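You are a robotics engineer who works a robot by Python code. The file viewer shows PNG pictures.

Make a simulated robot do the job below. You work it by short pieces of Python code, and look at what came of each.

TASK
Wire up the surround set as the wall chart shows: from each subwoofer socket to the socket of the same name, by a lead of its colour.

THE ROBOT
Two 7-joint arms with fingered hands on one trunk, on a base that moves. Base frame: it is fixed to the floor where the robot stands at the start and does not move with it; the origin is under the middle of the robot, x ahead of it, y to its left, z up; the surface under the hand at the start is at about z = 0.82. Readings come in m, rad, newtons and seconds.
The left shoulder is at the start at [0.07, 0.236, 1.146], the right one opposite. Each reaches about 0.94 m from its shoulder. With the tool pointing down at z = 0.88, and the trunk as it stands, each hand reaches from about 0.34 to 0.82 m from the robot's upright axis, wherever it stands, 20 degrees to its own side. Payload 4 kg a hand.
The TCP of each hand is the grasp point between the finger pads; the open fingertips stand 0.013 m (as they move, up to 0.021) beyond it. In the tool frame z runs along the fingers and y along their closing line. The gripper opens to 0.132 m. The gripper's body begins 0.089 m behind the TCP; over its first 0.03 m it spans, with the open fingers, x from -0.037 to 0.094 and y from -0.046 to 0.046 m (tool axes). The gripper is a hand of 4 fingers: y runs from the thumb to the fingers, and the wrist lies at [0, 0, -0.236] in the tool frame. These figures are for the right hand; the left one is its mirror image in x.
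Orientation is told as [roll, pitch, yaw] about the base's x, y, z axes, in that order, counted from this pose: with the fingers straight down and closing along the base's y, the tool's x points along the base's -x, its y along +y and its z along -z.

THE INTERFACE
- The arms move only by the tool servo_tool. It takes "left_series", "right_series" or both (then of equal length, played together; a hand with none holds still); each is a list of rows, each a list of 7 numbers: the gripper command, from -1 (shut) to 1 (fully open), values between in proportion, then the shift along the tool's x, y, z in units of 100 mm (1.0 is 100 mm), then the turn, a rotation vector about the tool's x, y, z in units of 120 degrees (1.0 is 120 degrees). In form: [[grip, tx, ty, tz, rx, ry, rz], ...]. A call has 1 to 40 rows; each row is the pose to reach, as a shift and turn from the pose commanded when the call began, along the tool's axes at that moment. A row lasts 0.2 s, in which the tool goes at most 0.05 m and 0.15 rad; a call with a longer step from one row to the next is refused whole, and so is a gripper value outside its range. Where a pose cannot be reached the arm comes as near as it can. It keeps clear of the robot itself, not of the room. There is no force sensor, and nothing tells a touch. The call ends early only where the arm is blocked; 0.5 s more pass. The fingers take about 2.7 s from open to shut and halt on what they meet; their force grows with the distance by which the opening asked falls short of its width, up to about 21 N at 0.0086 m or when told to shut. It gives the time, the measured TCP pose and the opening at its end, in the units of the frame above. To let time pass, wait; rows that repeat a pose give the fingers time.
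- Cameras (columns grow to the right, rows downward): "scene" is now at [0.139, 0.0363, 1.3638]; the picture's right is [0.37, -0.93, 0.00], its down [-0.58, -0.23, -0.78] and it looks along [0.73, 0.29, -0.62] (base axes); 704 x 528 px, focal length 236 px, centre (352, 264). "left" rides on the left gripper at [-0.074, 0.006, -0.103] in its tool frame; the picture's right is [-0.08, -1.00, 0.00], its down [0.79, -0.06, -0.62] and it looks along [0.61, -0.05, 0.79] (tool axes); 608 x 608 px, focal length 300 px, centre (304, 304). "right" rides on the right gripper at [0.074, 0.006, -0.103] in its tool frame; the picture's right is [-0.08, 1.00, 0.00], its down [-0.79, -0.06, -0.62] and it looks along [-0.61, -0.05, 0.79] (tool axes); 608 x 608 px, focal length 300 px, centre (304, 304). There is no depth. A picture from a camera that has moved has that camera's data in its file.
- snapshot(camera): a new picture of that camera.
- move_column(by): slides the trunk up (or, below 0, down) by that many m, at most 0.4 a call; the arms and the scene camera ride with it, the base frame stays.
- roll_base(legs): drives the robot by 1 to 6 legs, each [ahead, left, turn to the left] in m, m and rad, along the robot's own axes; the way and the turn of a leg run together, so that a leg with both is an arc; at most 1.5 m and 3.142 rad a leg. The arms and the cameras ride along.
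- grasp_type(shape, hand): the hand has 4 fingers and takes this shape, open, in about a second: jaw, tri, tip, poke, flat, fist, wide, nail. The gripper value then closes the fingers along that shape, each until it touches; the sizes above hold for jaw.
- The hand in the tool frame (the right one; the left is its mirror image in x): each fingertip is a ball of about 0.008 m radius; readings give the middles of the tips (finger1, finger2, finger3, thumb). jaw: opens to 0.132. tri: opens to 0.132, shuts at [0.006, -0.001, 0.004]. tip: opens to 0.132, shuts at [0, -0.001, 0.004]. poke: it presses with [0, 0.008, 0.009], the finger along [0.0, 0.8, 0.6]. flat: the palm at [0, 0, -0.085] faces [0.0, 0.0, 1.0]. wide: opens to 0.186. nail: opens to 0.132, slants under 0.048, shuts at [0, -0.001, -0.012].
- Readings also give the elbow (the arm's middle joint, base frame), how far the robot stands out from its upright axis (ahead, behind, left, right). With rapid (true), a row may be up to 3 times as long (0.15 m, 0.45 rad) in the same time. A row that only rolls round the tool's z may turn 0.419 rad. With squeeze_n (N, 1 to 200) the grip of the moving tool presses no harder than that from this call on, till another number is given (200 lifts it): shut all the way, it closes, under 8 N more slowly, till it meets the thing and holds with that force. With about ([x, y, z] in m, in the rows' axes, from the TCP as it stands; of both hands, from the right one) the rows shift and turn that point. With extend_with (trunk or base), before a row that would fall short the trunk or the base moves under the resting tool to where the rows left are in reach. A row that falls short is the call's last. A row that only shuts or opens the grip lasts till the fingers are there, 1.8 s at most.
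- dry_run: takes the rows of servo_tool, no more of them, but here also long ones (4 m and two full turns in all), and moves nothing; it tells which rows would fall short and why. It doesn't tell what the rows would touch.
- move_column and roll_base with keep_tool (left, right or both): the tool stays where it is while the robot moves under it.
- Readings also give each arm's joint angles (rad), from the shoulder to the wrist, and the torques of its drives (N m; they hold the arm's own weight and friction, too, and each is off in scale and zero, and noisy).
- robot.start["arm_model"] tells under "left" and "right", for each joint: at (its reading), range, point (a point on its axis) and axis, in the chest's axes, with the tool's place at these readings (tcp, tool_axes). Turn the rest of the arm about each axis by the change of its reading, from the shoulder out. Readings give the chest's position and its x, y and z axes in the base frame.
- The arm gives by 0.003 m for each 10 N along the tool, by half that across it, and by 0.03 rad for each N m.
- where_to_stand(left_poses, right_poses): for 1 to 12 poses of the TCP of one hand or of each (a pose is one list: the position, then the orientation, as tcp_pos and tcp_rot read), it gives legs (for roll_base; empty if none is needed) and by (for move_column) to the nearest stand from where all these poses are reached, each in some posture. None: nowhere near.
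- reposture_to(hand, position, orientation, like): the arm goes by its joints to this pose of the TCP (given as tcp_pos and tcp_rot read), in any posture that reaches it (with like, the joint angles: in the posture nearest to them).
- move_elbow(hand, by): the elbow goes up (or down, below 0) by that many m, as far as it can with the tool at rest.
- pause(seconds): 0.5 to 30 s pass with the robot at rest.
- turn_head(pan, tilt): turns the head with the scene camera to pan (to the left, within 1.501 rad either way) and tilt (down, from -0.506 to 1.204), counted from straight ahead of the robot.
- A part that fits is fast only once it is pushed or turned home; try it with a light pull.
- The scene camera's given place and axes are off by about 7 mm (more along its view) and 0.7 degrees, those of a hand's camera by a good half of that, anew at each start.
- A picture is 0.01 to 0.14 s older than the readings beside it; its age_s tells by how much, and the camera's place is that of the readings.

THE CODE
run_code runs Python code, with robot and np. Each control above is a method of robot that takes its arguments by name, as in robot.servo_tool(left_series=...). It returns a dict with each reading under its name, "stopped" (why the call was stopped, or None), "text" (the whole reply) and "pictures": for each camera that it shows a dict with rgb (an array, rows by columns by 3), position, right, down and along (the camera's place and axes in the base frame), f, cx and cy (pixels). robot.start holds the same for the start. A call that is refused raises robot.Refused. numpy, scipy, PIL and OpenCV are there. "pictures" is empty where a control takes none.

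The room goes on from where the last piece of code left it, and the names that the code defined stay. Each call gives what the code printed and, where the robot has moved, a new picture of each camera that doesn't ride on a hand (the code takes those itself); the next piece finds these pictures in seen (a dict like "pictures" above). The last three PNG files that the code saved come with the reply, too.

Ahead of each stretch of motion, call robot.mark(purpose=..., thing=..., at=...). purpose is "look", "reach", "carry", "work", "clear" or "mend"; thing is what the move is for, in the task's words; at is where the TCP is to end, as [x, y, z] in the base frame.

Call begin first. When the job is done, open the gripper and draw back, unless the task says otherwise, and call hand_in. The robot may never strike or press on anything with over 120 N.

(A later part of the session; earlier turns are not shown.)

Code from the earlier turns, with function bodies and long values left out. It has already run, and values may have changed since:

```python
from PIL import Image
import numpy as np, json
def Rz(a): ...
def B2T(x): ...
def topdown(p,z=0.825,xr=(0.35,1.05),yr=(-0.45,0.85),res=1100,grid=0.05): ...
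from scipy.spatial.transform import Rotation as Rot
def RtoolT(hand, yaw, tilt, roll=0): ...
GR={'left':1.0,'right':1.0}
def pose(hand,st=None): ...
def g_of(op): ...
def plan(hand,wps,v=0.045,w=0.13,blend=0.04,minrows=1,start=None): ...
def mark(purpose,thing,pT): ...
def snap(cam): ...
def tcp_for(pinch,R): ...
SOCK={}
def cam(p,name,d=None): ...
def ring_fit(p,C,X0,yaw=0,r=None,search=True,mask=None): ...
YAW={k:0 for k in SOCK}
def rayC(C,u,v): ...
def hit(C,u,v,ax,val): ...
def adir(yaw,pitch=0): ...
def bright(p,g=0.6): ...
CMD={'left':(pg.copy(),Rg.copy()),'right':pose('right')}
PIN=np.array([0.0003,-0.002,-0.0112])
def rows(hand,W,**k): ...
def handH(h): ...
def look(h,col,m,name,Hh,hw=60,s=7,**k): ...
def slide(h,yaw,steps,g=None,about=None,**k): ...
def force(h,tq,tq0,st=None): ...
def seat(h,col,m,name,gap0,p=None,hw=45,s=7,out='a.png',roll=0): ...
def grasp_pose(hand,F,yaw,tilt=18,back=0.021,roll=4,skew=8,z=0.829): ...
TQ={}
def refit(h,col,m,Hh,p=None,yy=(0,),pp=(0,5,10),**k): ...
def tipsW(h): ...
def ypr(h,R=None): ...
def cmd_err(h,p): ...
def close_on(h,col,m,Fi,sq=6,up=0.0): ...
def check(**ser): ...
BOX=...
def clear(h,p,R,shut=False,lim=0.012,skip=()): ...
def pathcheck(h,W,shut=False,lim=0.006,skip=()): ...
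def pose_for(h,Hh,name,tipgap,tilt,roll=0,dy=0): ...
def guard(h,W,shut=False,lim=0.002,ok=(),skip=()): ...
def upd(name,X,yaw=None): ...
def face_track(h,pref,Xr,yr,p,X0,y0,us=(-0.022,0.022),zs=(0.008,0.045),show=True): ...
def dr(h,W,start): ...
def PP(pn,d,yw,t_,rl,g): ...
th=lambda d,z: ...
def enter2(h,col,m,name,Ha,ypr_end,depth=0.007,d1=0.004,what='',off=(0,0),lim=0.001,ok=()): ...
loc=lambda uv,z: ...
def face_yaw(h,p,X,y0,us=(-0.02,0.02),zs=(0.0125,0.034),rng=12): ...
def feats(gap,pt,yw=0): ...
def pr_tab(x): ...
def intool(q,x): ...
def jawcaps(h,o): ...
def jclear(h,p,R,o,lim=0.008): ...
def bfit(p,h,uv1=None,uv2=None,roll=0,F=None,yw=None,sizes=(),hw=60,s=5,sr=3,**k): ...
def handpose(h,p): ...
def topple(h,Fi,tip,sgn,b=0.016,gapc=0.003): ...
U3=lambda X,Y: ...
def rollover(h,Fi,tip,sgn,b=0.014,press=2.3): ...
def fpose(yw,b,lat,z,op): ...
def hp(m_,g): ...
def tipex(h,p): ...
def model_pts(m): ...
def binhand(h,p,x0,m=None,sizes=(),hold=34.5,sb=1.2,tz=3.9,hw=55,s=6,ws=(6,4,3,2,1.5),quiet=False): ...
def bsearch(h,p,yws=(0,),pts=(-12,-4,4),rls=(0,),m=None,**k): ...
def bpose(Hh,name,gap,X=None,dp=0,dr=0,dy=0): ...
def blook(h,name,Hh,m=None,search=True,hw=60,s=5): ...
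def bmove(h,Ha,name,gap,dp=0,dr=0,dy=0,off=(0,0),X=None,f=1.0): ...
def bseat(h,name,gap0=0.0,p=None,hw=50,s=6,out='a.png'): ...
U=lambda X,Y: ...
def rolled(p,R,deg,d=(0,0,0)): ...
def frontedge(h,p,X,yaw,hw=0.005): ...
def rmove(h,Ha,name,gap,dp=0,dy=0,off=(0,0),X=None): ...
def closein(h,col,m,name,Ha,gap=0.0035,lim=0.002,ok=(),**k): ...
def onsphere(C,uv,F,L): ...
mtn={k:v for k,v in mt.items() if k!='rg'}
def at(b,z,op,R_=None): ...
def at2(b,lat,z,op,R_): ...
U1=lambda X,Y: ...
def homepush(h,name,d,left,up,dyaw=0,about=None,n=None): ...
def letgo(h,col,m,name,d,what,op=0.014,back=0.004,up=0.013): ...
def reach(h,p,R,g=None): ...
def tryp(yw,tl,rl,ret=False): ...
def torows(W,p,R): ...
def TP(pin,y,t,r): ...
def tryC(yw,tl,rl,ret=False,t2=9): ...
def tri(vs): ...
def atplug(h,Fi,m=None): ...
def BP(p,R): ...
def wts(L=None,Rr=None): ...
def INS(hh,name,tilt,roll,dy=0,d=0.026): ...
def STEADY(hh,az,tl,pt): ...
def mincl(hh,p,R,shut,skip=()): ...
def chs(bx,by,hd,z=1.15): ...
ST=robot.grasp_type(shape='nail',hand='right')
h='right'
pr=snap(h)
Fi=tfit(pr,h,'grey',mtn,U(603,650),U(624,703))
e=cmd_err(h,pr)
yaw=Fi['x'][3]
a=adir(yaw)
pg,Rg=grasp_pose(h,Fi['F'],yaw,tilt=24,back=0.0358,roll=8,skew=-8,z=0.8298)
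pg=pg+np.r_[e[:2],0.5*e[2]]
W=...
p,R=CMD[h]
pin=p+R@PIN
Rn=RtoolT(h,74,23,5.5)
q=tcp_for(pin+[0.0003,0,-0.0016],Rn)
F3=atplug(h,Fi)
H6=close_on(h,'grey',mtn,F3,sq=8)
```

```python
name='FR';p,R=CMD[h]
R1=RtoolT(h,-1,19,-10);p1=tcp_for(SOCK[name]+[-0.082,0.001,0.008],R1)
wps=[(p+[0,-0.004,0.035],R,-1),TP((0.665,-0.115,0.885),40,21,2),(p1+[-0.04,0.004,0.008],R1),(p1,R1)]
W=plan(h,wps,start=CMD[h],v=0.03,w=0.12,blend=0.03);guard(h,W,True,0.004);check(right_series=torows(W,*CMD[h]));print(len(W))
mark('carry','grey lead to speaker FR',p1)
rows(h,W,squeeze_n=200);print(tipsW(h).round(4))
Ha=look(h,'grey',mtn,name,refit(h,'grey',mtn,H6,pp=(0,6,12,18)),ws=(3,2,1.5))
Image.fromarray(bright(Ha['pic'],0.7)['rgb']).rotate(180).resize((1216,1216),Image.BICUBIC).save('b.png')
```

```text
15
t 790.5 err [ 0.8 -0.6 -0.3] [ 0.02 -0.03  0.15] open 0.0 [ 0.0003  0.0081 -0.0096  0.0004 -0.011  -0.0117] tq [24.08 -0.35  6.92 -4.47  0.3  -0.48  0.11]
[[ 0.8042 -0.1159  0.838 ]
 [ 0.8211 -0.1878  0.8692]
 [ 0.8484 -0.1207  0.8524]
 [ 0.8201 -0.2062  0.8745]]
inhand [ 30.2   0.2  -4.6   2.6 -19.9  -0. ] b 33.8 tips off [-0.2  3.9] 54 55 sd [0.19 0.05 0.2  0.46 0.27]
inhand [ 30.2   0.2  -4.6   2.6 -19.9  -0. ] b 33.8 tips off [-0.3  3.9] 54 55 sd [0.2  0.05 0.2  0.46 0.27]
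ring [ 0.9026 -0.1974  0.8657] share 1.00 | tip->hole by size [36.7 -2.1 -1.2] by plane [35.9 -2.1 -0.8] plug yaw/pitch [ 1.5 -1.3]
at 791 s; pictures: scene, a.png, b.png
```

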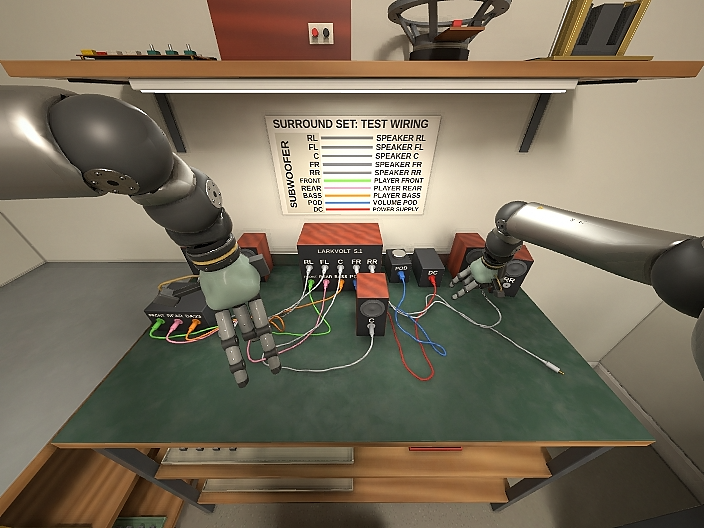

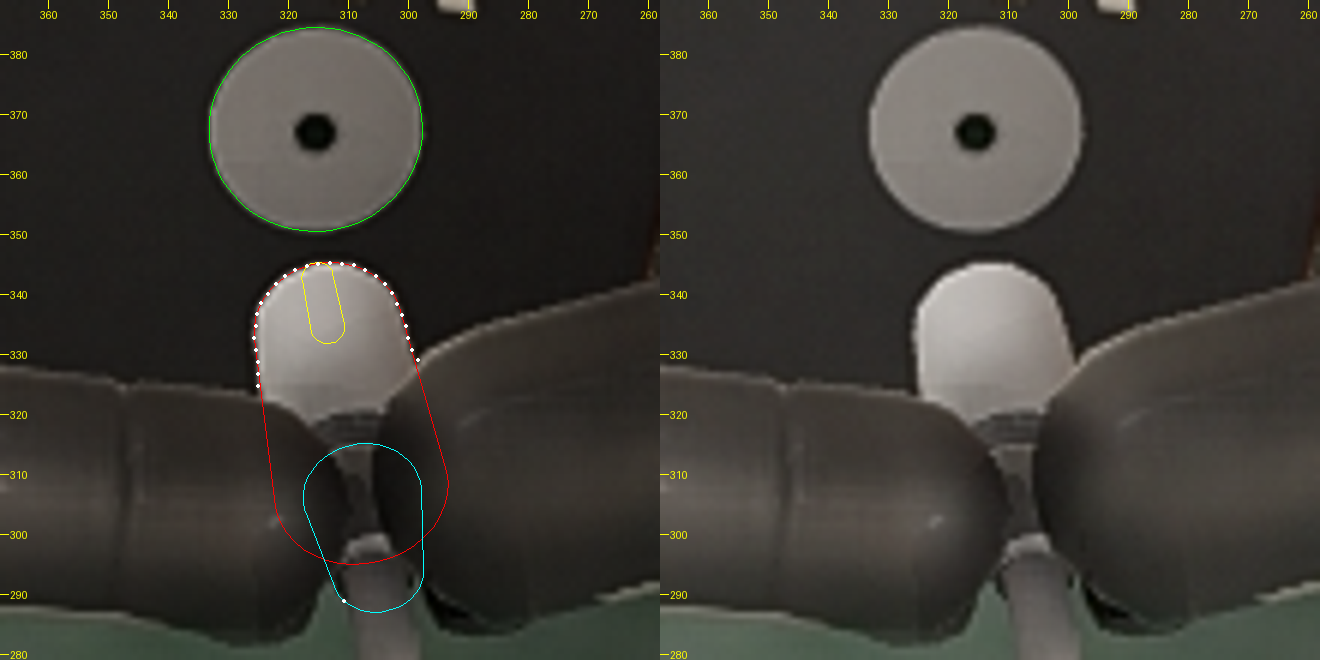

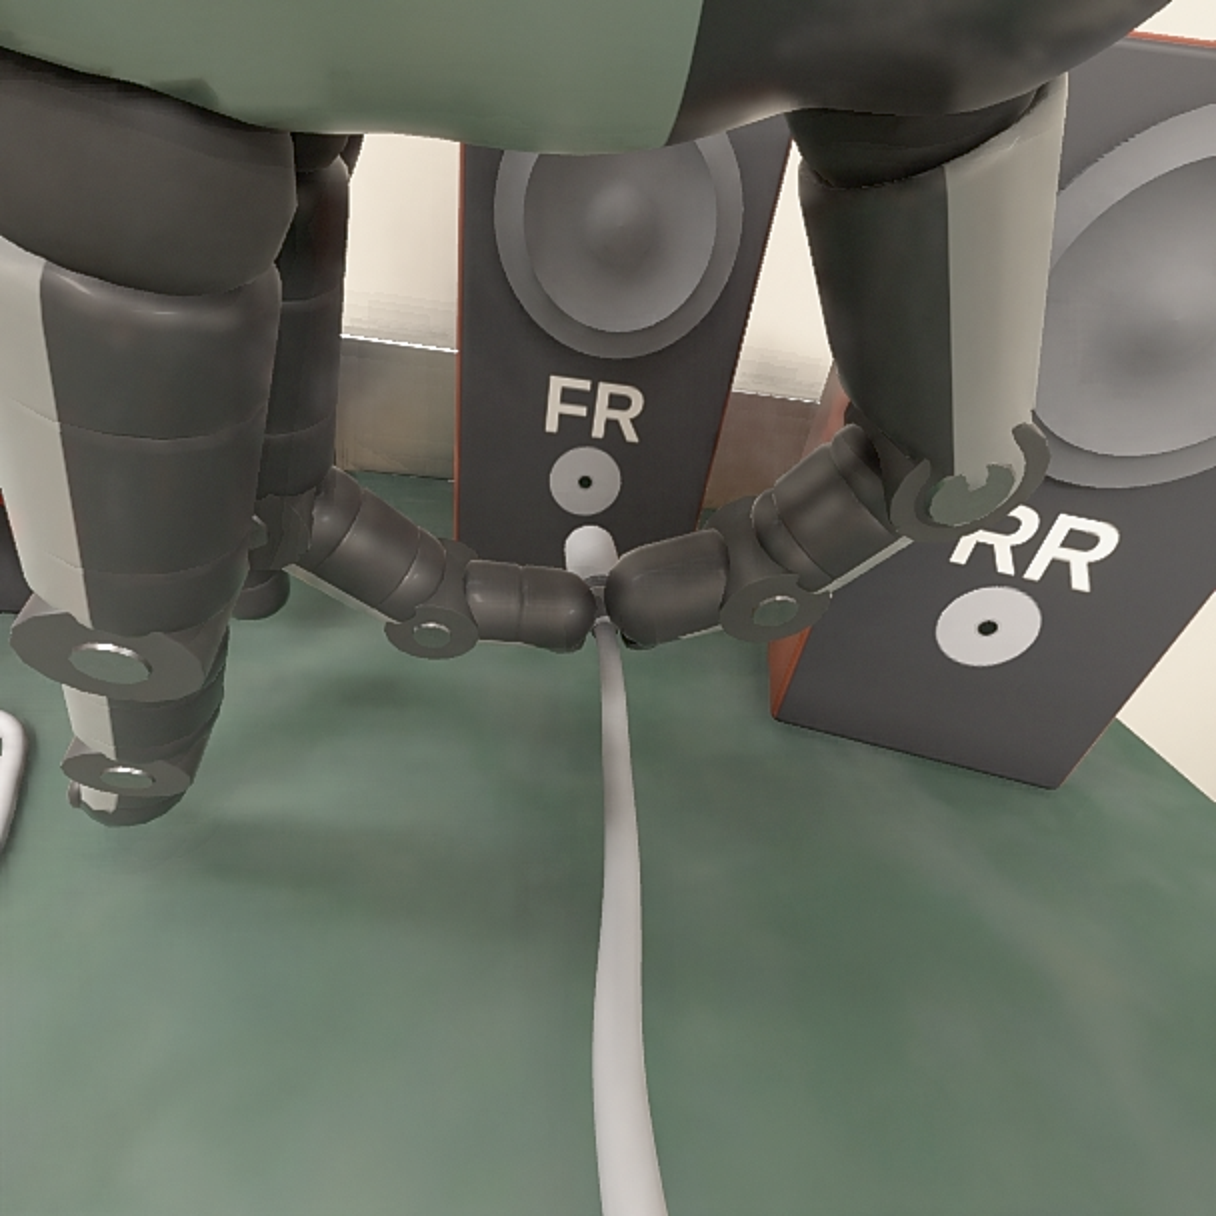

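```python
pr=Ha['pic'];C=cam(pr,h);A=hit(C,*U(775,718),2,0.8205);B=hit(C,*U(1058,789),2,0.8205);print(A,B,np.linalg.norm(A-B),np.degrees(np.arctan2(*(A-B)[[1,0]]))-90,(A+B)/2)
G=ring_fit(pr,C,SOCK['RR'],YAW['RR'],search=5);print(G['X'],G['share'])
pw,Rw=handpose(h,pr);Rh=Rw@handH(h)
for q in [(1047,450),(1033,410),(1066,80),(970,490),(775,608),(830,598)]:
    o,d=rayC(C,*U(*q));o=Rh.T@(o-pw);d=Rh.T@d;print(q,[((o+d*(x0-o[0])/d[0])*1000).round(1).tolist() for x0 in (-0.011,0,0.011)])
upd('FR',Ha['X']);M=(A+B)/2;yR=np.degrees(np.arctan2(*(A-B)[[1,0]]))-90
BOX['RRs']=((M[0],M[1]),yR,0.1,0.079,0.968)
for dy in (-5,0,5):
  for tl in (20,):
    for rl in (-18,-16,-14,-12):
        R=RtoolT(h,YAW['FR']+dy,tl,rl);p=tcp_for(SOCK['FR']+[-0.0335,0.0007,0.0038],R);print(dy,tl,rl,clear(h,p,R,True,0.008),'| open',clear(h,p,R,False,0.008))
```

```text
[ 0.8491 -0.2559  0.8205] [ 0.8257 -0.3317  0.8205] 0.07926944151391216 -17.121271140928357 [ 0.8374 -0.2938  0.8205]
[ 0.8341 -0.2907  0.866 ] 1.0
(1047, 450) [[-11.0, -59.4, 51.7], [0.0, -70.7, 42.7], [11.0, -82.1, 33.7]]
(1033, 410) [[-11.0, -53.8, 58.0], [0.0, -64.2, 50.2], [11.0, -74.5, 42.4]]
(1066, 80) [[-11.0, -38.5, 89.4], [0.0, -46.1, 87.2], [11.0, -53.7, 85.1]]
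(970, 490) [[-11.0, -51.9, 45.3], [0.0, -62.0, 35.2], [11.0, -72.0, 25.1]]
(775, 608) [[-11.0, -29.6, 20.9], [0.0, -35.6, 6.3], [11.0, -41.6, -8.2]]
(830, 598) [[-11.0, -38.6, 22.7], [0.0, -46.3, 8.5], [11.0, -53.9, -5.7]]
-5 20 -18 ['thumb-RRs 5', 'rear-table -5'] | open ['thumb-RRs 5', 'front-DCb -5', 'rear-table 1']
-5 20 -16 ['thumb-RRs 4', 'rear-table -3'] | open ['thumb-RRs 4', 'front-DCb -6']
-5 20 -14 ['thumb-RRs 2', 'rear-table -0'] | open ['thumb-RRs 2', 'front-DCb -6']
-5 20 -12 ['thumb-RRs 1', 'rear-table 2'] | open ['thumb-RRs 1', 'front-DCb -7']
0 20 -18 ['thumb-RRs 5', 'rear-table -5'] | open ['thumb-RRs 5', 'front-DCb -7', 'rear-table 1']
0 20 -16 ['thumb-RRs 4', 'rear-table -3'] | open ['thumb-RRs 4', 'front-DCb -8']
0 20 -14 ['thumb-RRs 2', 'rear-table -0'] | open ['thumb-RRs 2', 'front-DCb -8']
0 20 -12 ['thumb-RRs 0', 'rear-table 2'] | open ['thumb-RRs 0', 'front-DCb -9']
5 20 -18 ['thumb-RRs 6', 'rear-table -5'] | open ['thumb-RRs 6', 'front-DCb -9', 'rear-table 1']
5 20 -16 ['thumb-RRs 4', 'rear-table -3'] | open ['thumb-RRs 4', 'front-DCb -9']
5 20 -14 ['thumb-RRs 2', 'rear-table -0'] | open ['thumb-RRs 2', 'front-DCb -10']
5 20 -12 ['thumb-RRs 1', 'rear-table 2'] | open ['thumb-RRs 1', 'front-DCb -11']
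at 791 s; pictures: none, as the robot has not moved
```

```python
p1,R1=rmove(h,Ha,name,0.0035,dp=0,dy=0);Q=Rot.from_euler('x',-13-ypr(h,R1)[2],degrees=True).as_matrix();S0=SOCK[name];p1=S0+Q@(p1-S0);R1=Q@R1;print(ypr(h,R1))
W=plan(h,[(p1+[-0.018,0,0.0015],R1,-1),(p1,R1)],start=CMD[h],v=0.009,w=0.06,blend=0.004);pathcheck(h,W,True,0.003);guard(h,W,True,-0.002);check(right_series=torows(W+[(p1+[0.022,0,0.001],R1,-1)],*CMD[h]));rows(h,W);print(tipsW(h).round(4))
Hb=look(h,'grey',mtn,name,refit(h,'grey',mtn,Ha,pp=(-3,0,4)),ws=(3,2,1.5))
Image.fromarray(bright(Hb['pic'],0.7)['rgb']).rotate(180).resize((1216,1216),Image.BICUBIC).save('b.png')
```

```text
[ -2.8  20.5 -13. ]
t 792.0 err [-0.2  1.3 -1.6] [ 0.05 -0.08 -0.29] open 0.0 [ 0.0003  0.0081 -0.0096  0.0004 -0.011  -0.0117] tq [24.87  0.01  5.39 -5.04  0.29 -0.52  0.06]
[[ 0.8396 -0.1162  0.8301]
 [ 0.8533 -0.1868  0.8654]
 [ 0.8833 -0.1216  0.8459]
 [ 0.8515 -0.2049  0.8716]]
inhand [ 30.3   0.3  -4.6   3.2 -20.   -0. ] b 33.9 tips off [-0.   3.9] 41 53 sd [0.2  0.06 0.21 0.42 0.28]
inhand [ 30.3   0.3  -4.6   3.2 -20.   -0. ] b 33.9 tips off [-0.   3.9] 42 53 sd [0.2  0.06 0.21 0.42 0.28]
ring [ 0.9013 -0.1988  0.8657] share 0.75 | tip->hole by size [ 3.8 -0.6 -0.2] by plane [ 5.  -0.8 -0.7] plug yaw/pitch [0.2 0.1]
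at 792 s; pictures: scene, a.png, b.png
```

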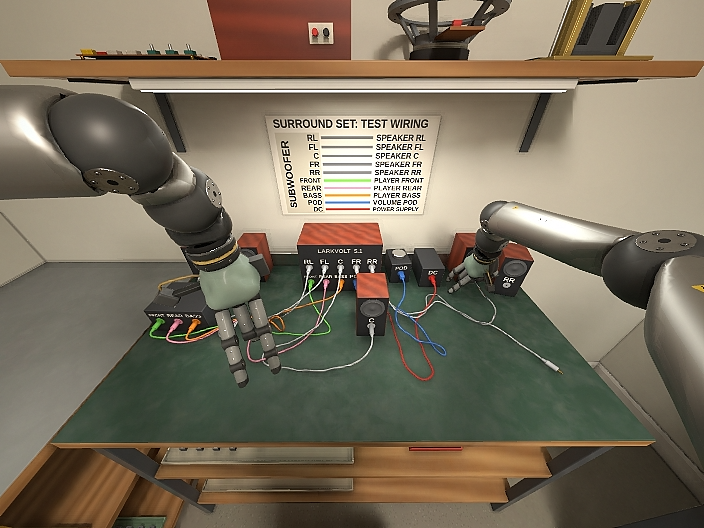

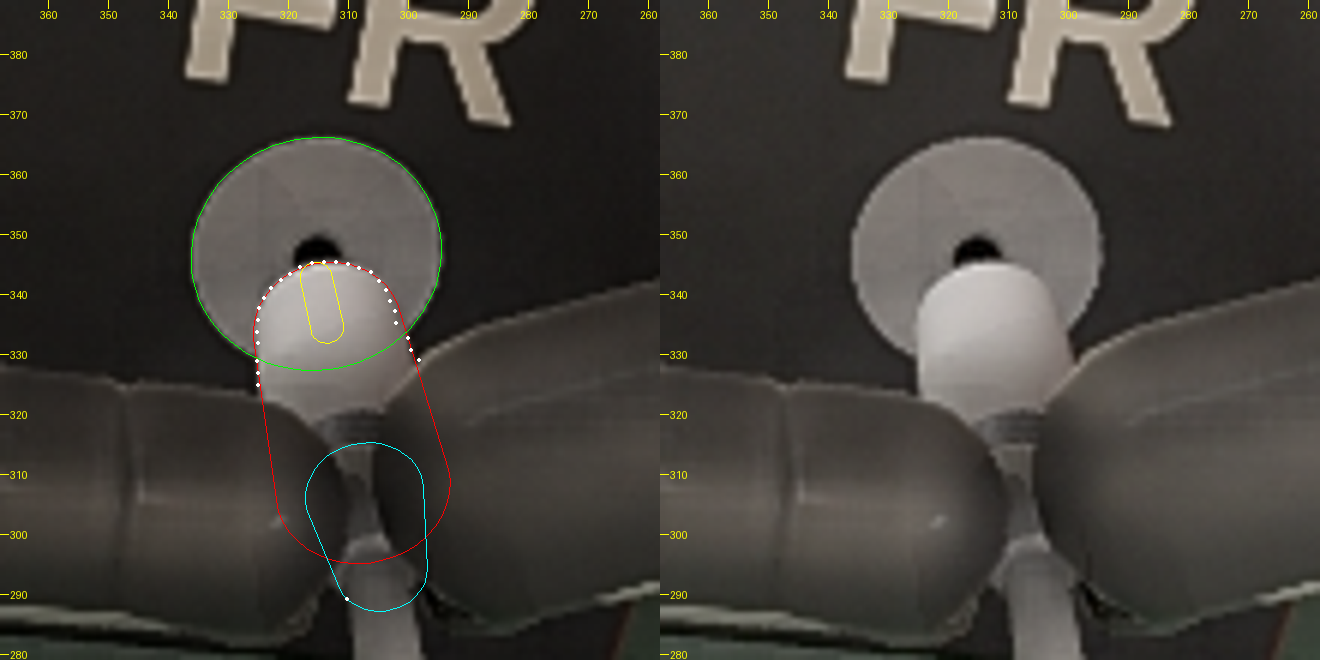

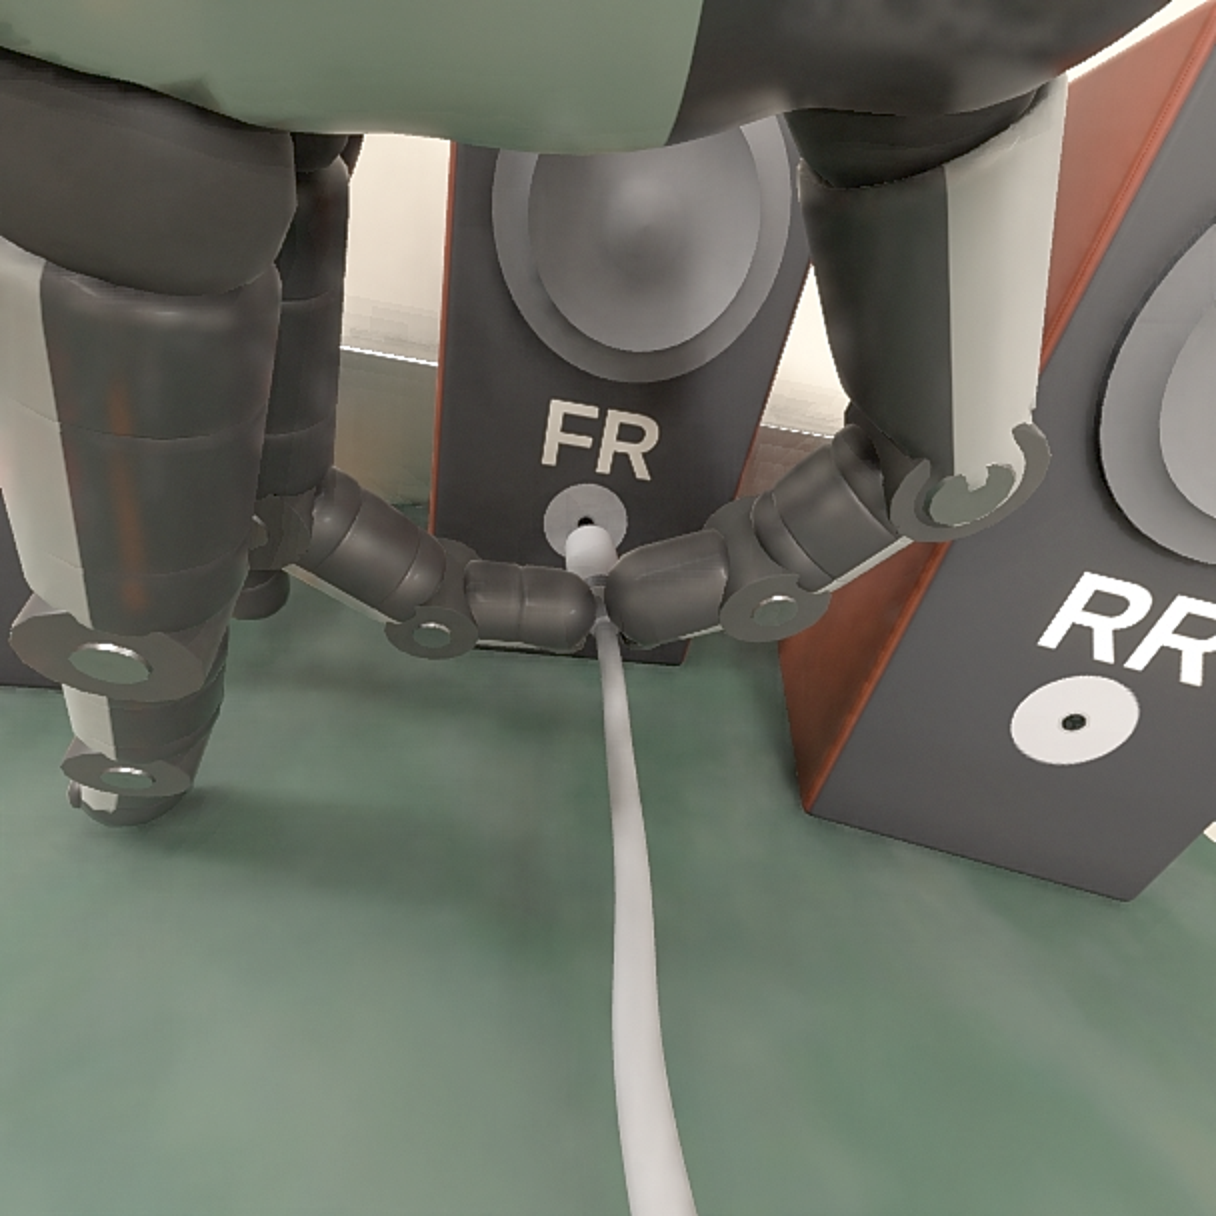

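```python
G0=ring_fit(Hb['pic'],cam(Hb['pic'],h),SOCK['RR'],YAW['RR'],search=5);print('RR',G0['X'],G0['X']-Hb['X'])
upd('FR',0.6*Hb['X']+0.4*Hb['Xp']);y_=ypr(h,CMD[h][1])
Hc=enter2(h,'grey',mtn,name,Hb,tuple(y_),depth=0.0065,d1=0.0035,what='grey plug into speaker FR',lim=-0.002)
S_=seat(h,'grey',mtn,name,0.006,p=Hc['pic'],out='b.png');print(cmd_err(h,Hc['pic'])*1000)
G1=ring_fit(Hc['pic'],cam(Hc['pic'],h),SOCK['RR'],YAW['RR'],search=5);print('RR',G1['X'],G1['X']-Hc['X'],tipsW(h).round(4))
```

```text
RR [ 0.8333 -0.2924  0.8656] [-0.068  -0.0936 -0.0001]
  row 0 [ 0.867 -0.199  0.86 ] ['thumb-RRs -1']
t 793.7 err [-2.1 -0.5  0.7] [ 0.05 -0.05  0.07] open 0.0 [ 0.0003  0.0081 -0.0096  0.0004 -0.011  -0.0117] tq [27.1  -0.56  5.87 -6.21  1.56 -0.85  0.08]
  force [4.2 0.1 1.2]
inhand [ 30.2   0.7  -4.8   3.1 -20.3   0. ] b 33.9 tips off [-0.5  3.9] 42 52 sd [0.2  0.07 0.2  0.59 0.27]
inhand [ 30.2   0.7  -4.8   3.3 -20.3   0. ] b 33.9 tips off [-0.4  3.9] 42 53 sd [0.2  0.07 0.2  0.6  0.27]
ring [ 0.9009 -0.1977  0.8662] share 0.68 | tip->hole by size [-5.3 -0.3 -0.2] by plane [-4.3 -0.4 -0.7] plug yaw/pitch [ 0.6 -0.6]
gap 4.7 mm yaw/pitch [-0.  0.] 39 51 ring moved [-1.   1.2  1.4] share 0.67 tips [-40.7   0.5   5. ]
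[ 2.2036 -0.5025 -1.0587]
RR [ 0.8329 -0.2912  0.8661] [-0.068  -0.0935 -0.0001] [[ 0.8474 -0.1188  0.832 ]
 [ 0.862  -0.1892  0.8674]
 [ 0.8912 -0.1237  0.8475]
 [ 0.8605 -0.2073  0.8735]]
at 794 s; pictures: scene, a.png, b.png
```

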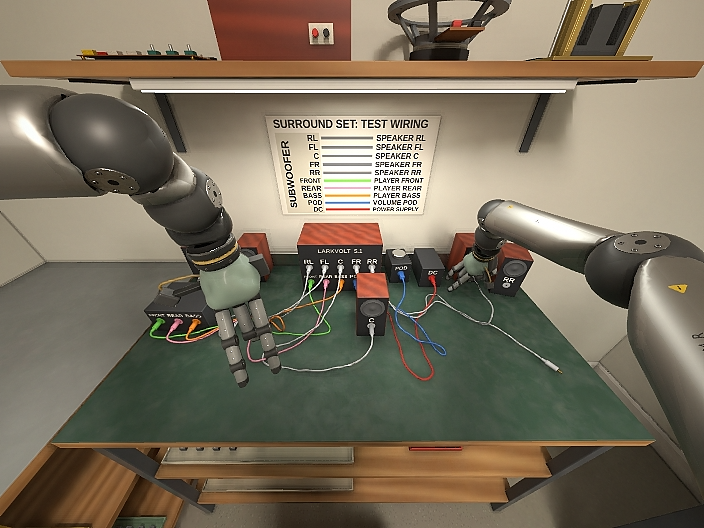

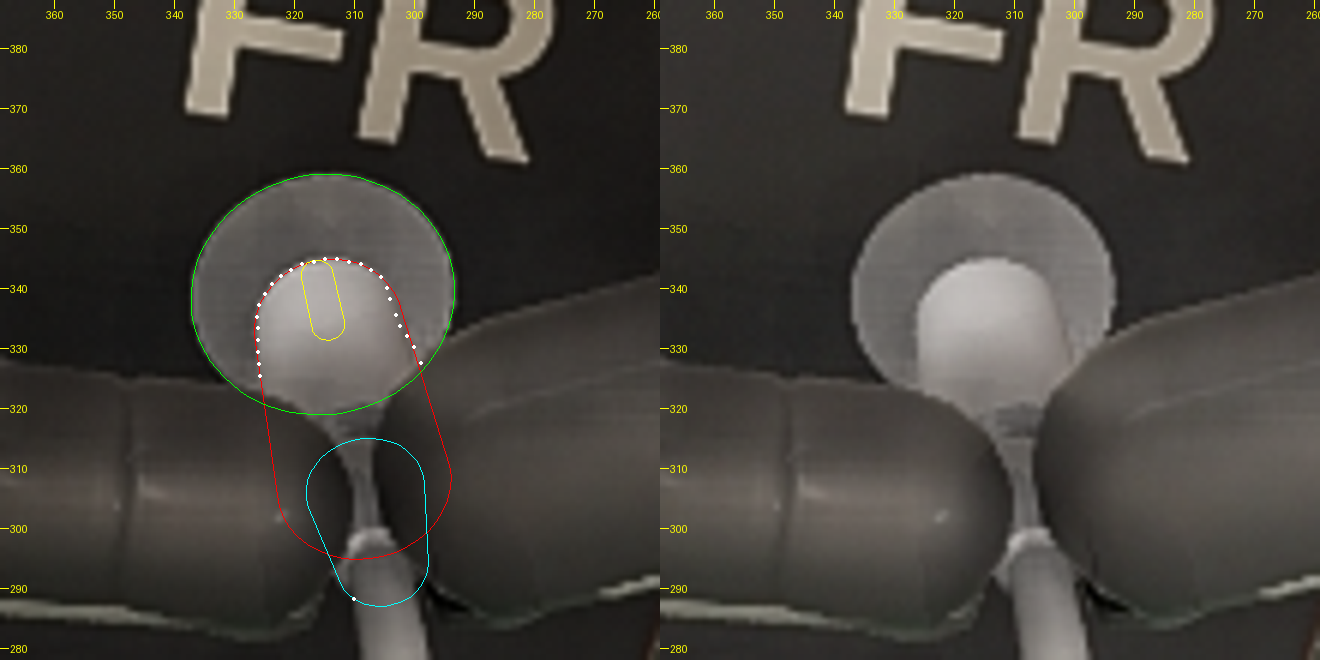

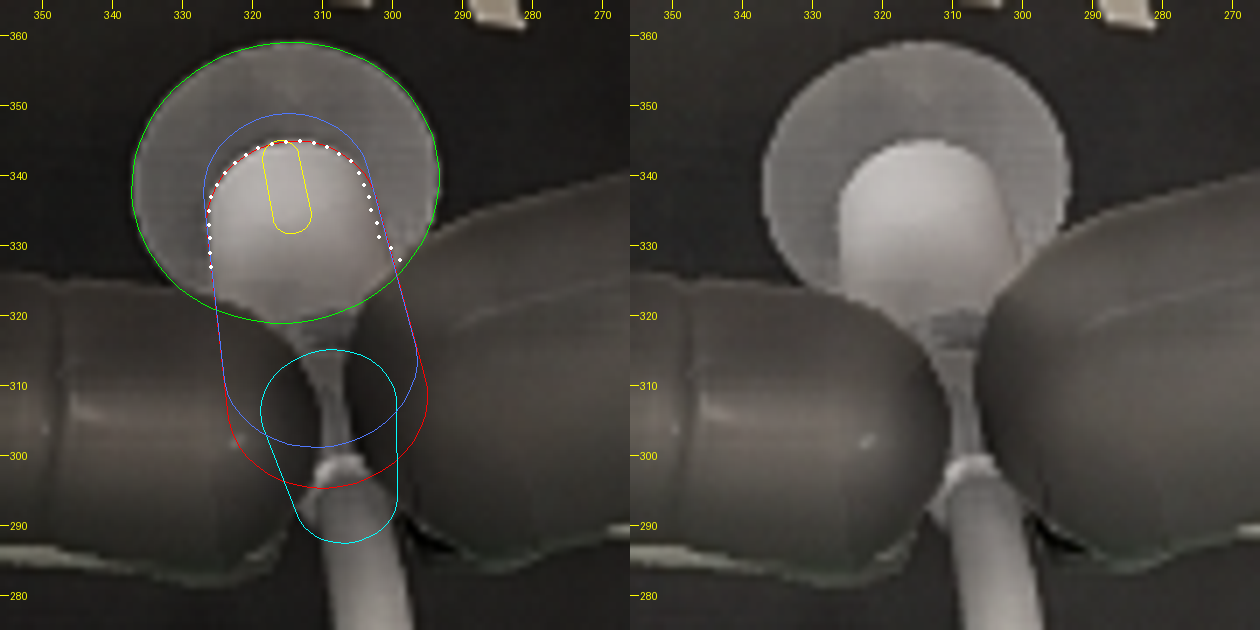

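```python
mark('work','grey plug into speaker FR',CMD[h][0]+[0.0115,0,0])
homepush(h,name,11.8,0.0,-0.2)
S_=seat(h,'grey',mtn,name,0.001);print(cmd_err(h,S_['pic'])*1000,(S_['tips'].mean(0)-S_['X'])*1000)
G1=ring_fit(S_['pic'],cam(S_['pic'],h),SOCK['RR'],YAW['RR'],search=5);print('RR',G1['X'],G1['X']-S_['X'])
```

```text
t 795.4 err [-6.  -0.5 -0.8] [ 0.04  0.24 -0.04] open 0.0 [ 0.0003  0.0081 -0.0096 -0.0003 -0.0096 -0.0127] tq [31.22 -2.09  6.02 -8.75  4.43 -1.97  0.  ]
  force [14.8 -1.7  2.5]
gap -0.6 mm yaw/pitch [-0.1  0. ] 37 48 ring moved [-0.3  1.   1.2] share 0.56 tips [-33.5   0.6   4.3]
[ 7.0724  0.2175 -0.2579] [-33.193   0.656   4.186]
RR [ 0.8323 -0.2912  0.866 ] [-0.0692 -0.0934 -0.    ]
at 795 s; pictures: scene, a.png
```

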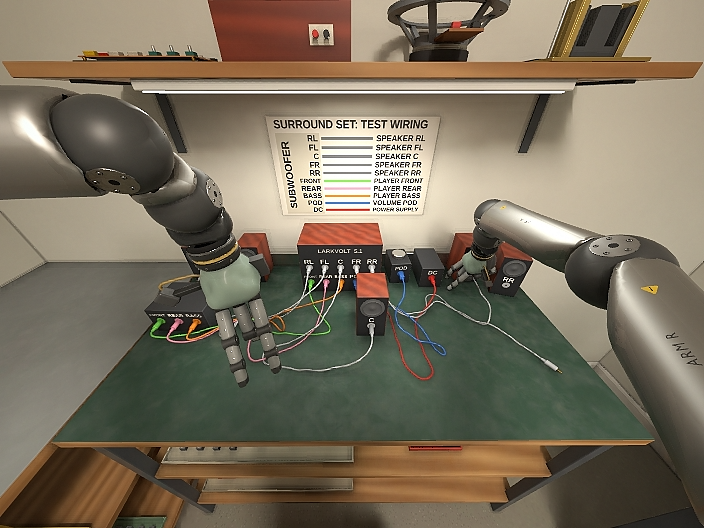

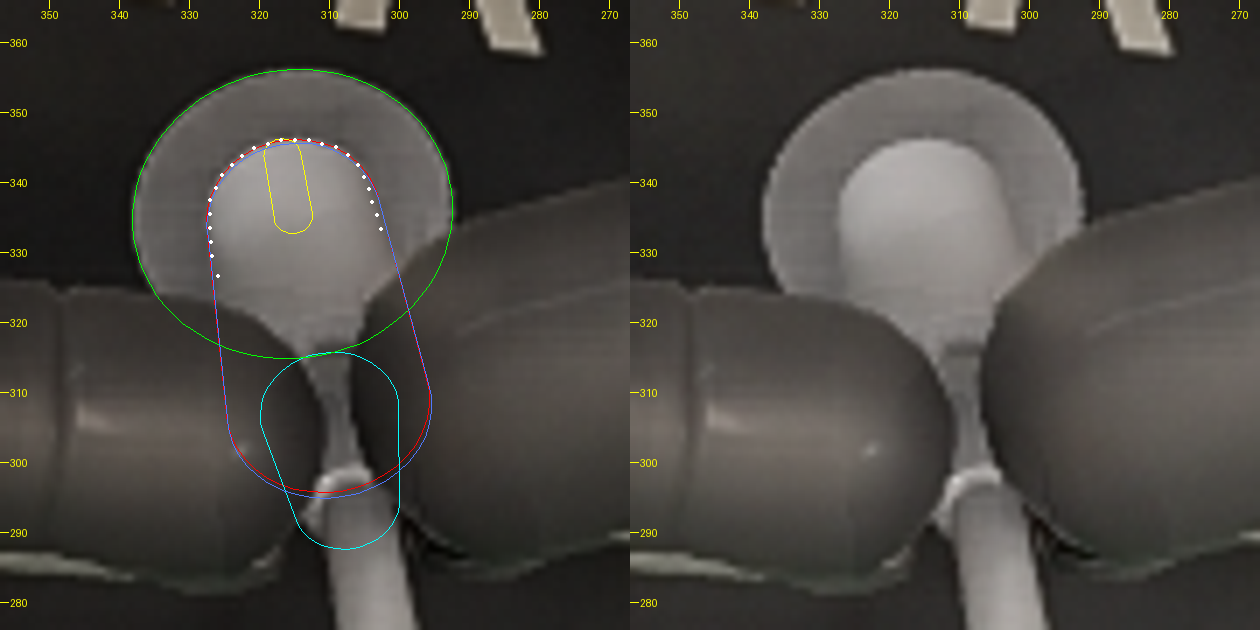

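```python
slide(h,YAW[name],[(1.0,0,0),(2.2,0,0)],squeeze_n=200);print(force(h,ST[h+'_joint torques'],TQ[h]))
S_=seat(h,'grey',mtn,name,0.0);e=cmd_err(h,S_['pic']);print(e*1000,(S_['tips'].mean(0)-S_['X'])*1000)
mark('work','light pull on the plug in speaker FR',CMD[h][0]+[-0.01,0,0])
slide(h,YAW[name],[(-5,0,0),(-9.8,0,0)]);print('pull',force(h,ST[h+'_joint torques'],TQ[h]))
S_=seat(h,'grey',mtn,name,0.0,out='b.png')
pa,Ra=pose(h);th_=tipsW(h)[3]
for dyw in (8,12,15):
    Q=Rz(np.radians(dyw));q=th_+Q@(pa-th_);print(dyw,clear(h,q,Q@Ra,False,0.008),clear(h,q+[-0.008,0.002,0.012],Q@Ra,False,0.008),reach(h,q,Q@Ra))
```

```text
t 795.9 err [-7.9 -0.5 -1. ] [ 0.04  0.18 -0.33] open 0.0 [ 0.0003  0.0081 -0.0096 -0.0003 -0.0096 -0.0127] tq [31.91 -3.3   6.36 -8.71  5.35 -2.07  0.  ]
[18.  -1.3  2.1]
gap -0.6 mm yaw/pitch [ 0.3 -0. ] 36 47 ring moved [-0.  1.  1.] share 0.56 tips [-33.2   0.5   4.2]
[ 8.9955  0.3654 -0.0118] [-33.1914   0.5633   4.1551]
t 796.6 err [ 1.6  0.  -0.7] [ 0.11 -0.28 -0.14] open 0.0 [-0.0005  0.0075 -0.0091  0.0003 -0.0115 -0.0116] tq [26.03 -1.25  5.74 -4.64  0.33  0.06  0.06]
pull [-1.6  2.5  1.8]
gap -0.6 mm yaw/pitch [-0.2  0. ] 43 53 ring moved [-0.2  1.7  1.5] share 0.57 tips [-33.2  -0.3   3.9]
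8 ['thumb-RRs -0', 'front-DCb -9'] ['thumb-RRs -1', 'front-DCb -6'] every row is in reach
12 ['thumb-RRs -0', 'front-DCb -6'] ['thumb-RRs -0', 'front-DCb 2'] every row is in reach
15 ['thumb-RRs 0', 'front-DCb -0'] ['thumb-RRs -0', 'front-DCb 8'] every row is in reach
at 797 s; pictures: scene, a.png, b.png
```

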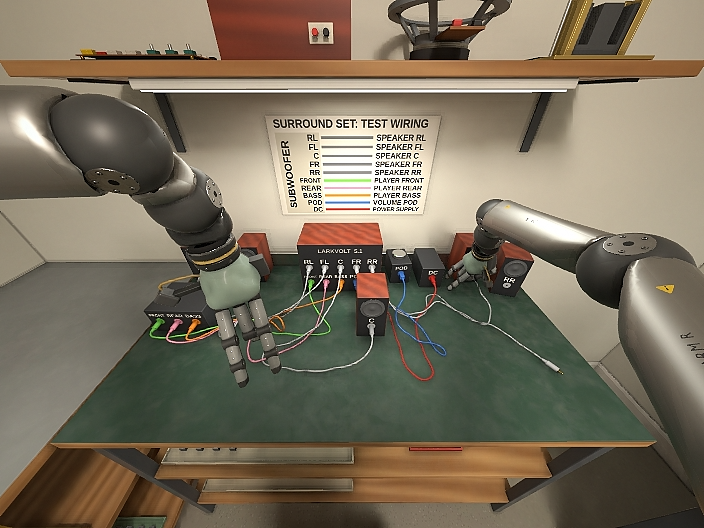

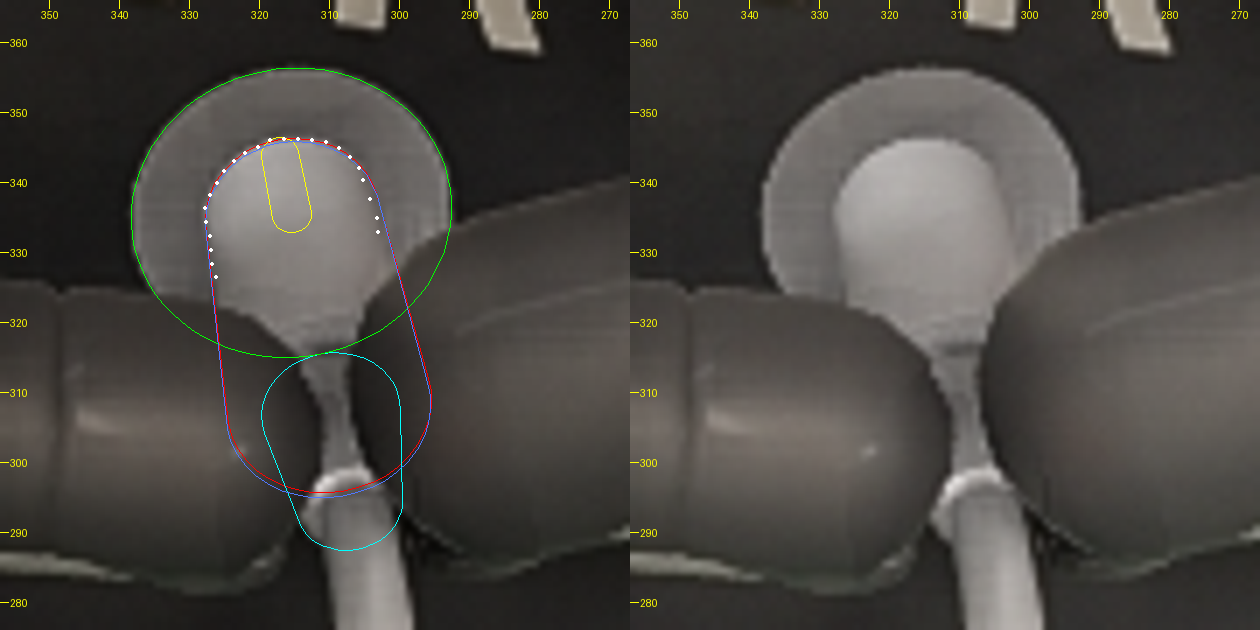

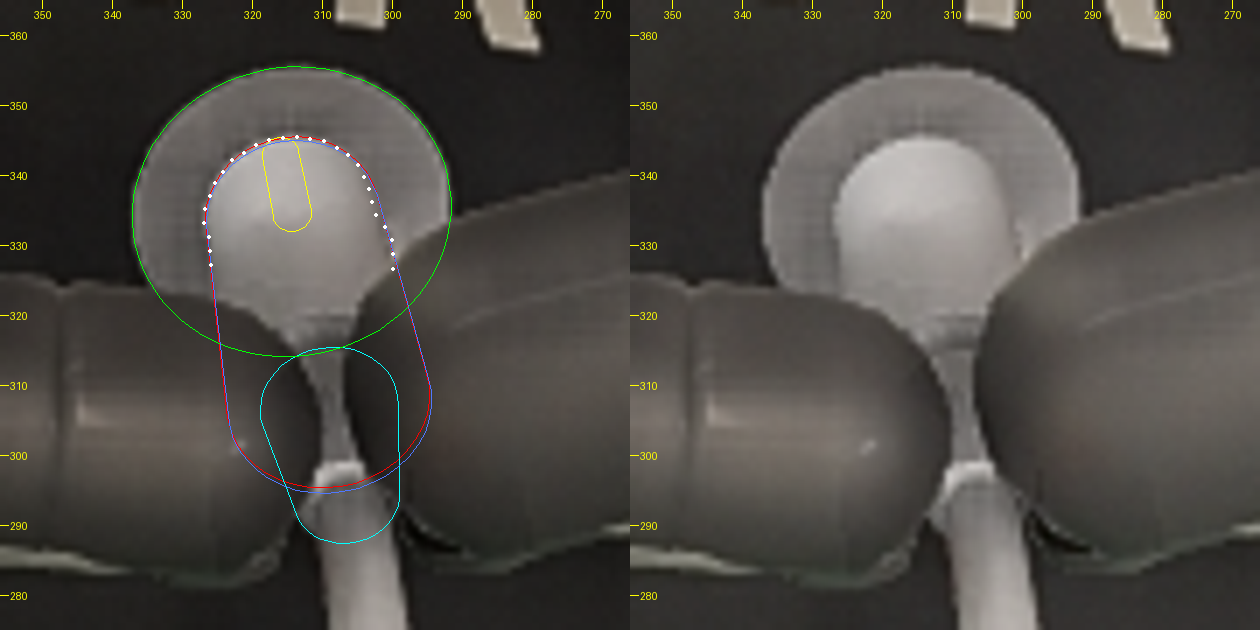

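```python
p,R=CMD[h];p=p+[0.001,0,0];W=[(p,R,-1)]
for d in (4,10,15):
    Q=Rz(np.radians(d));W.append((th_+Q@(p-th_),Q@R,-1))
q,Rq=W[-1][:2];W+=[(q,Rq,g_of(0.013)),(q+[-0.008,0.002,0.012],Rq,g_of(0.013))]
check(right_series=torows(W,*CMD[h]));mark('clear','plug in speaker FR',q+[-0.05,0.005,0.04]);rows(h,W,squeeze_n=3)
S2=seat(h,'grey',mtn,name,0.0,out='b.png')
G1=ring_fit(S2['pic'],cam(S2['pic'],h),SOCK['RR'],YAW['RR'],search=5);print('RR',G1['X'],G1['X']-S2['X'],G1['share'])
ps=snap('scene');topdown(ps,xr=(0.45,1.03),yr=(-0.42,0.2),res=1800).save('c.png')
```

```text
t 799.0 err [-0.4 -0.2  1.8] [ 0.09 -0.14  0.03] open 0.0127 [-0.0004  0.0142 -0.0106 -0.0003 -0.0164 -0.0132] tq [24.06 -1.36  5.93 -5.81  0.3  -0.24  0.01]
gap -0.6 mm yaw/pitch [-1.3 -0.3] 76 79 ring moved [0.8 0.4 1.9] share 0.42 tips [-43.8   3.1  17.6]
RR [ 0.8347 -0.2918  0.8663] [-0.068  -0.0934 -0.0004] 1.0
at 799 s; pictures: scene, b.png, c.png
```

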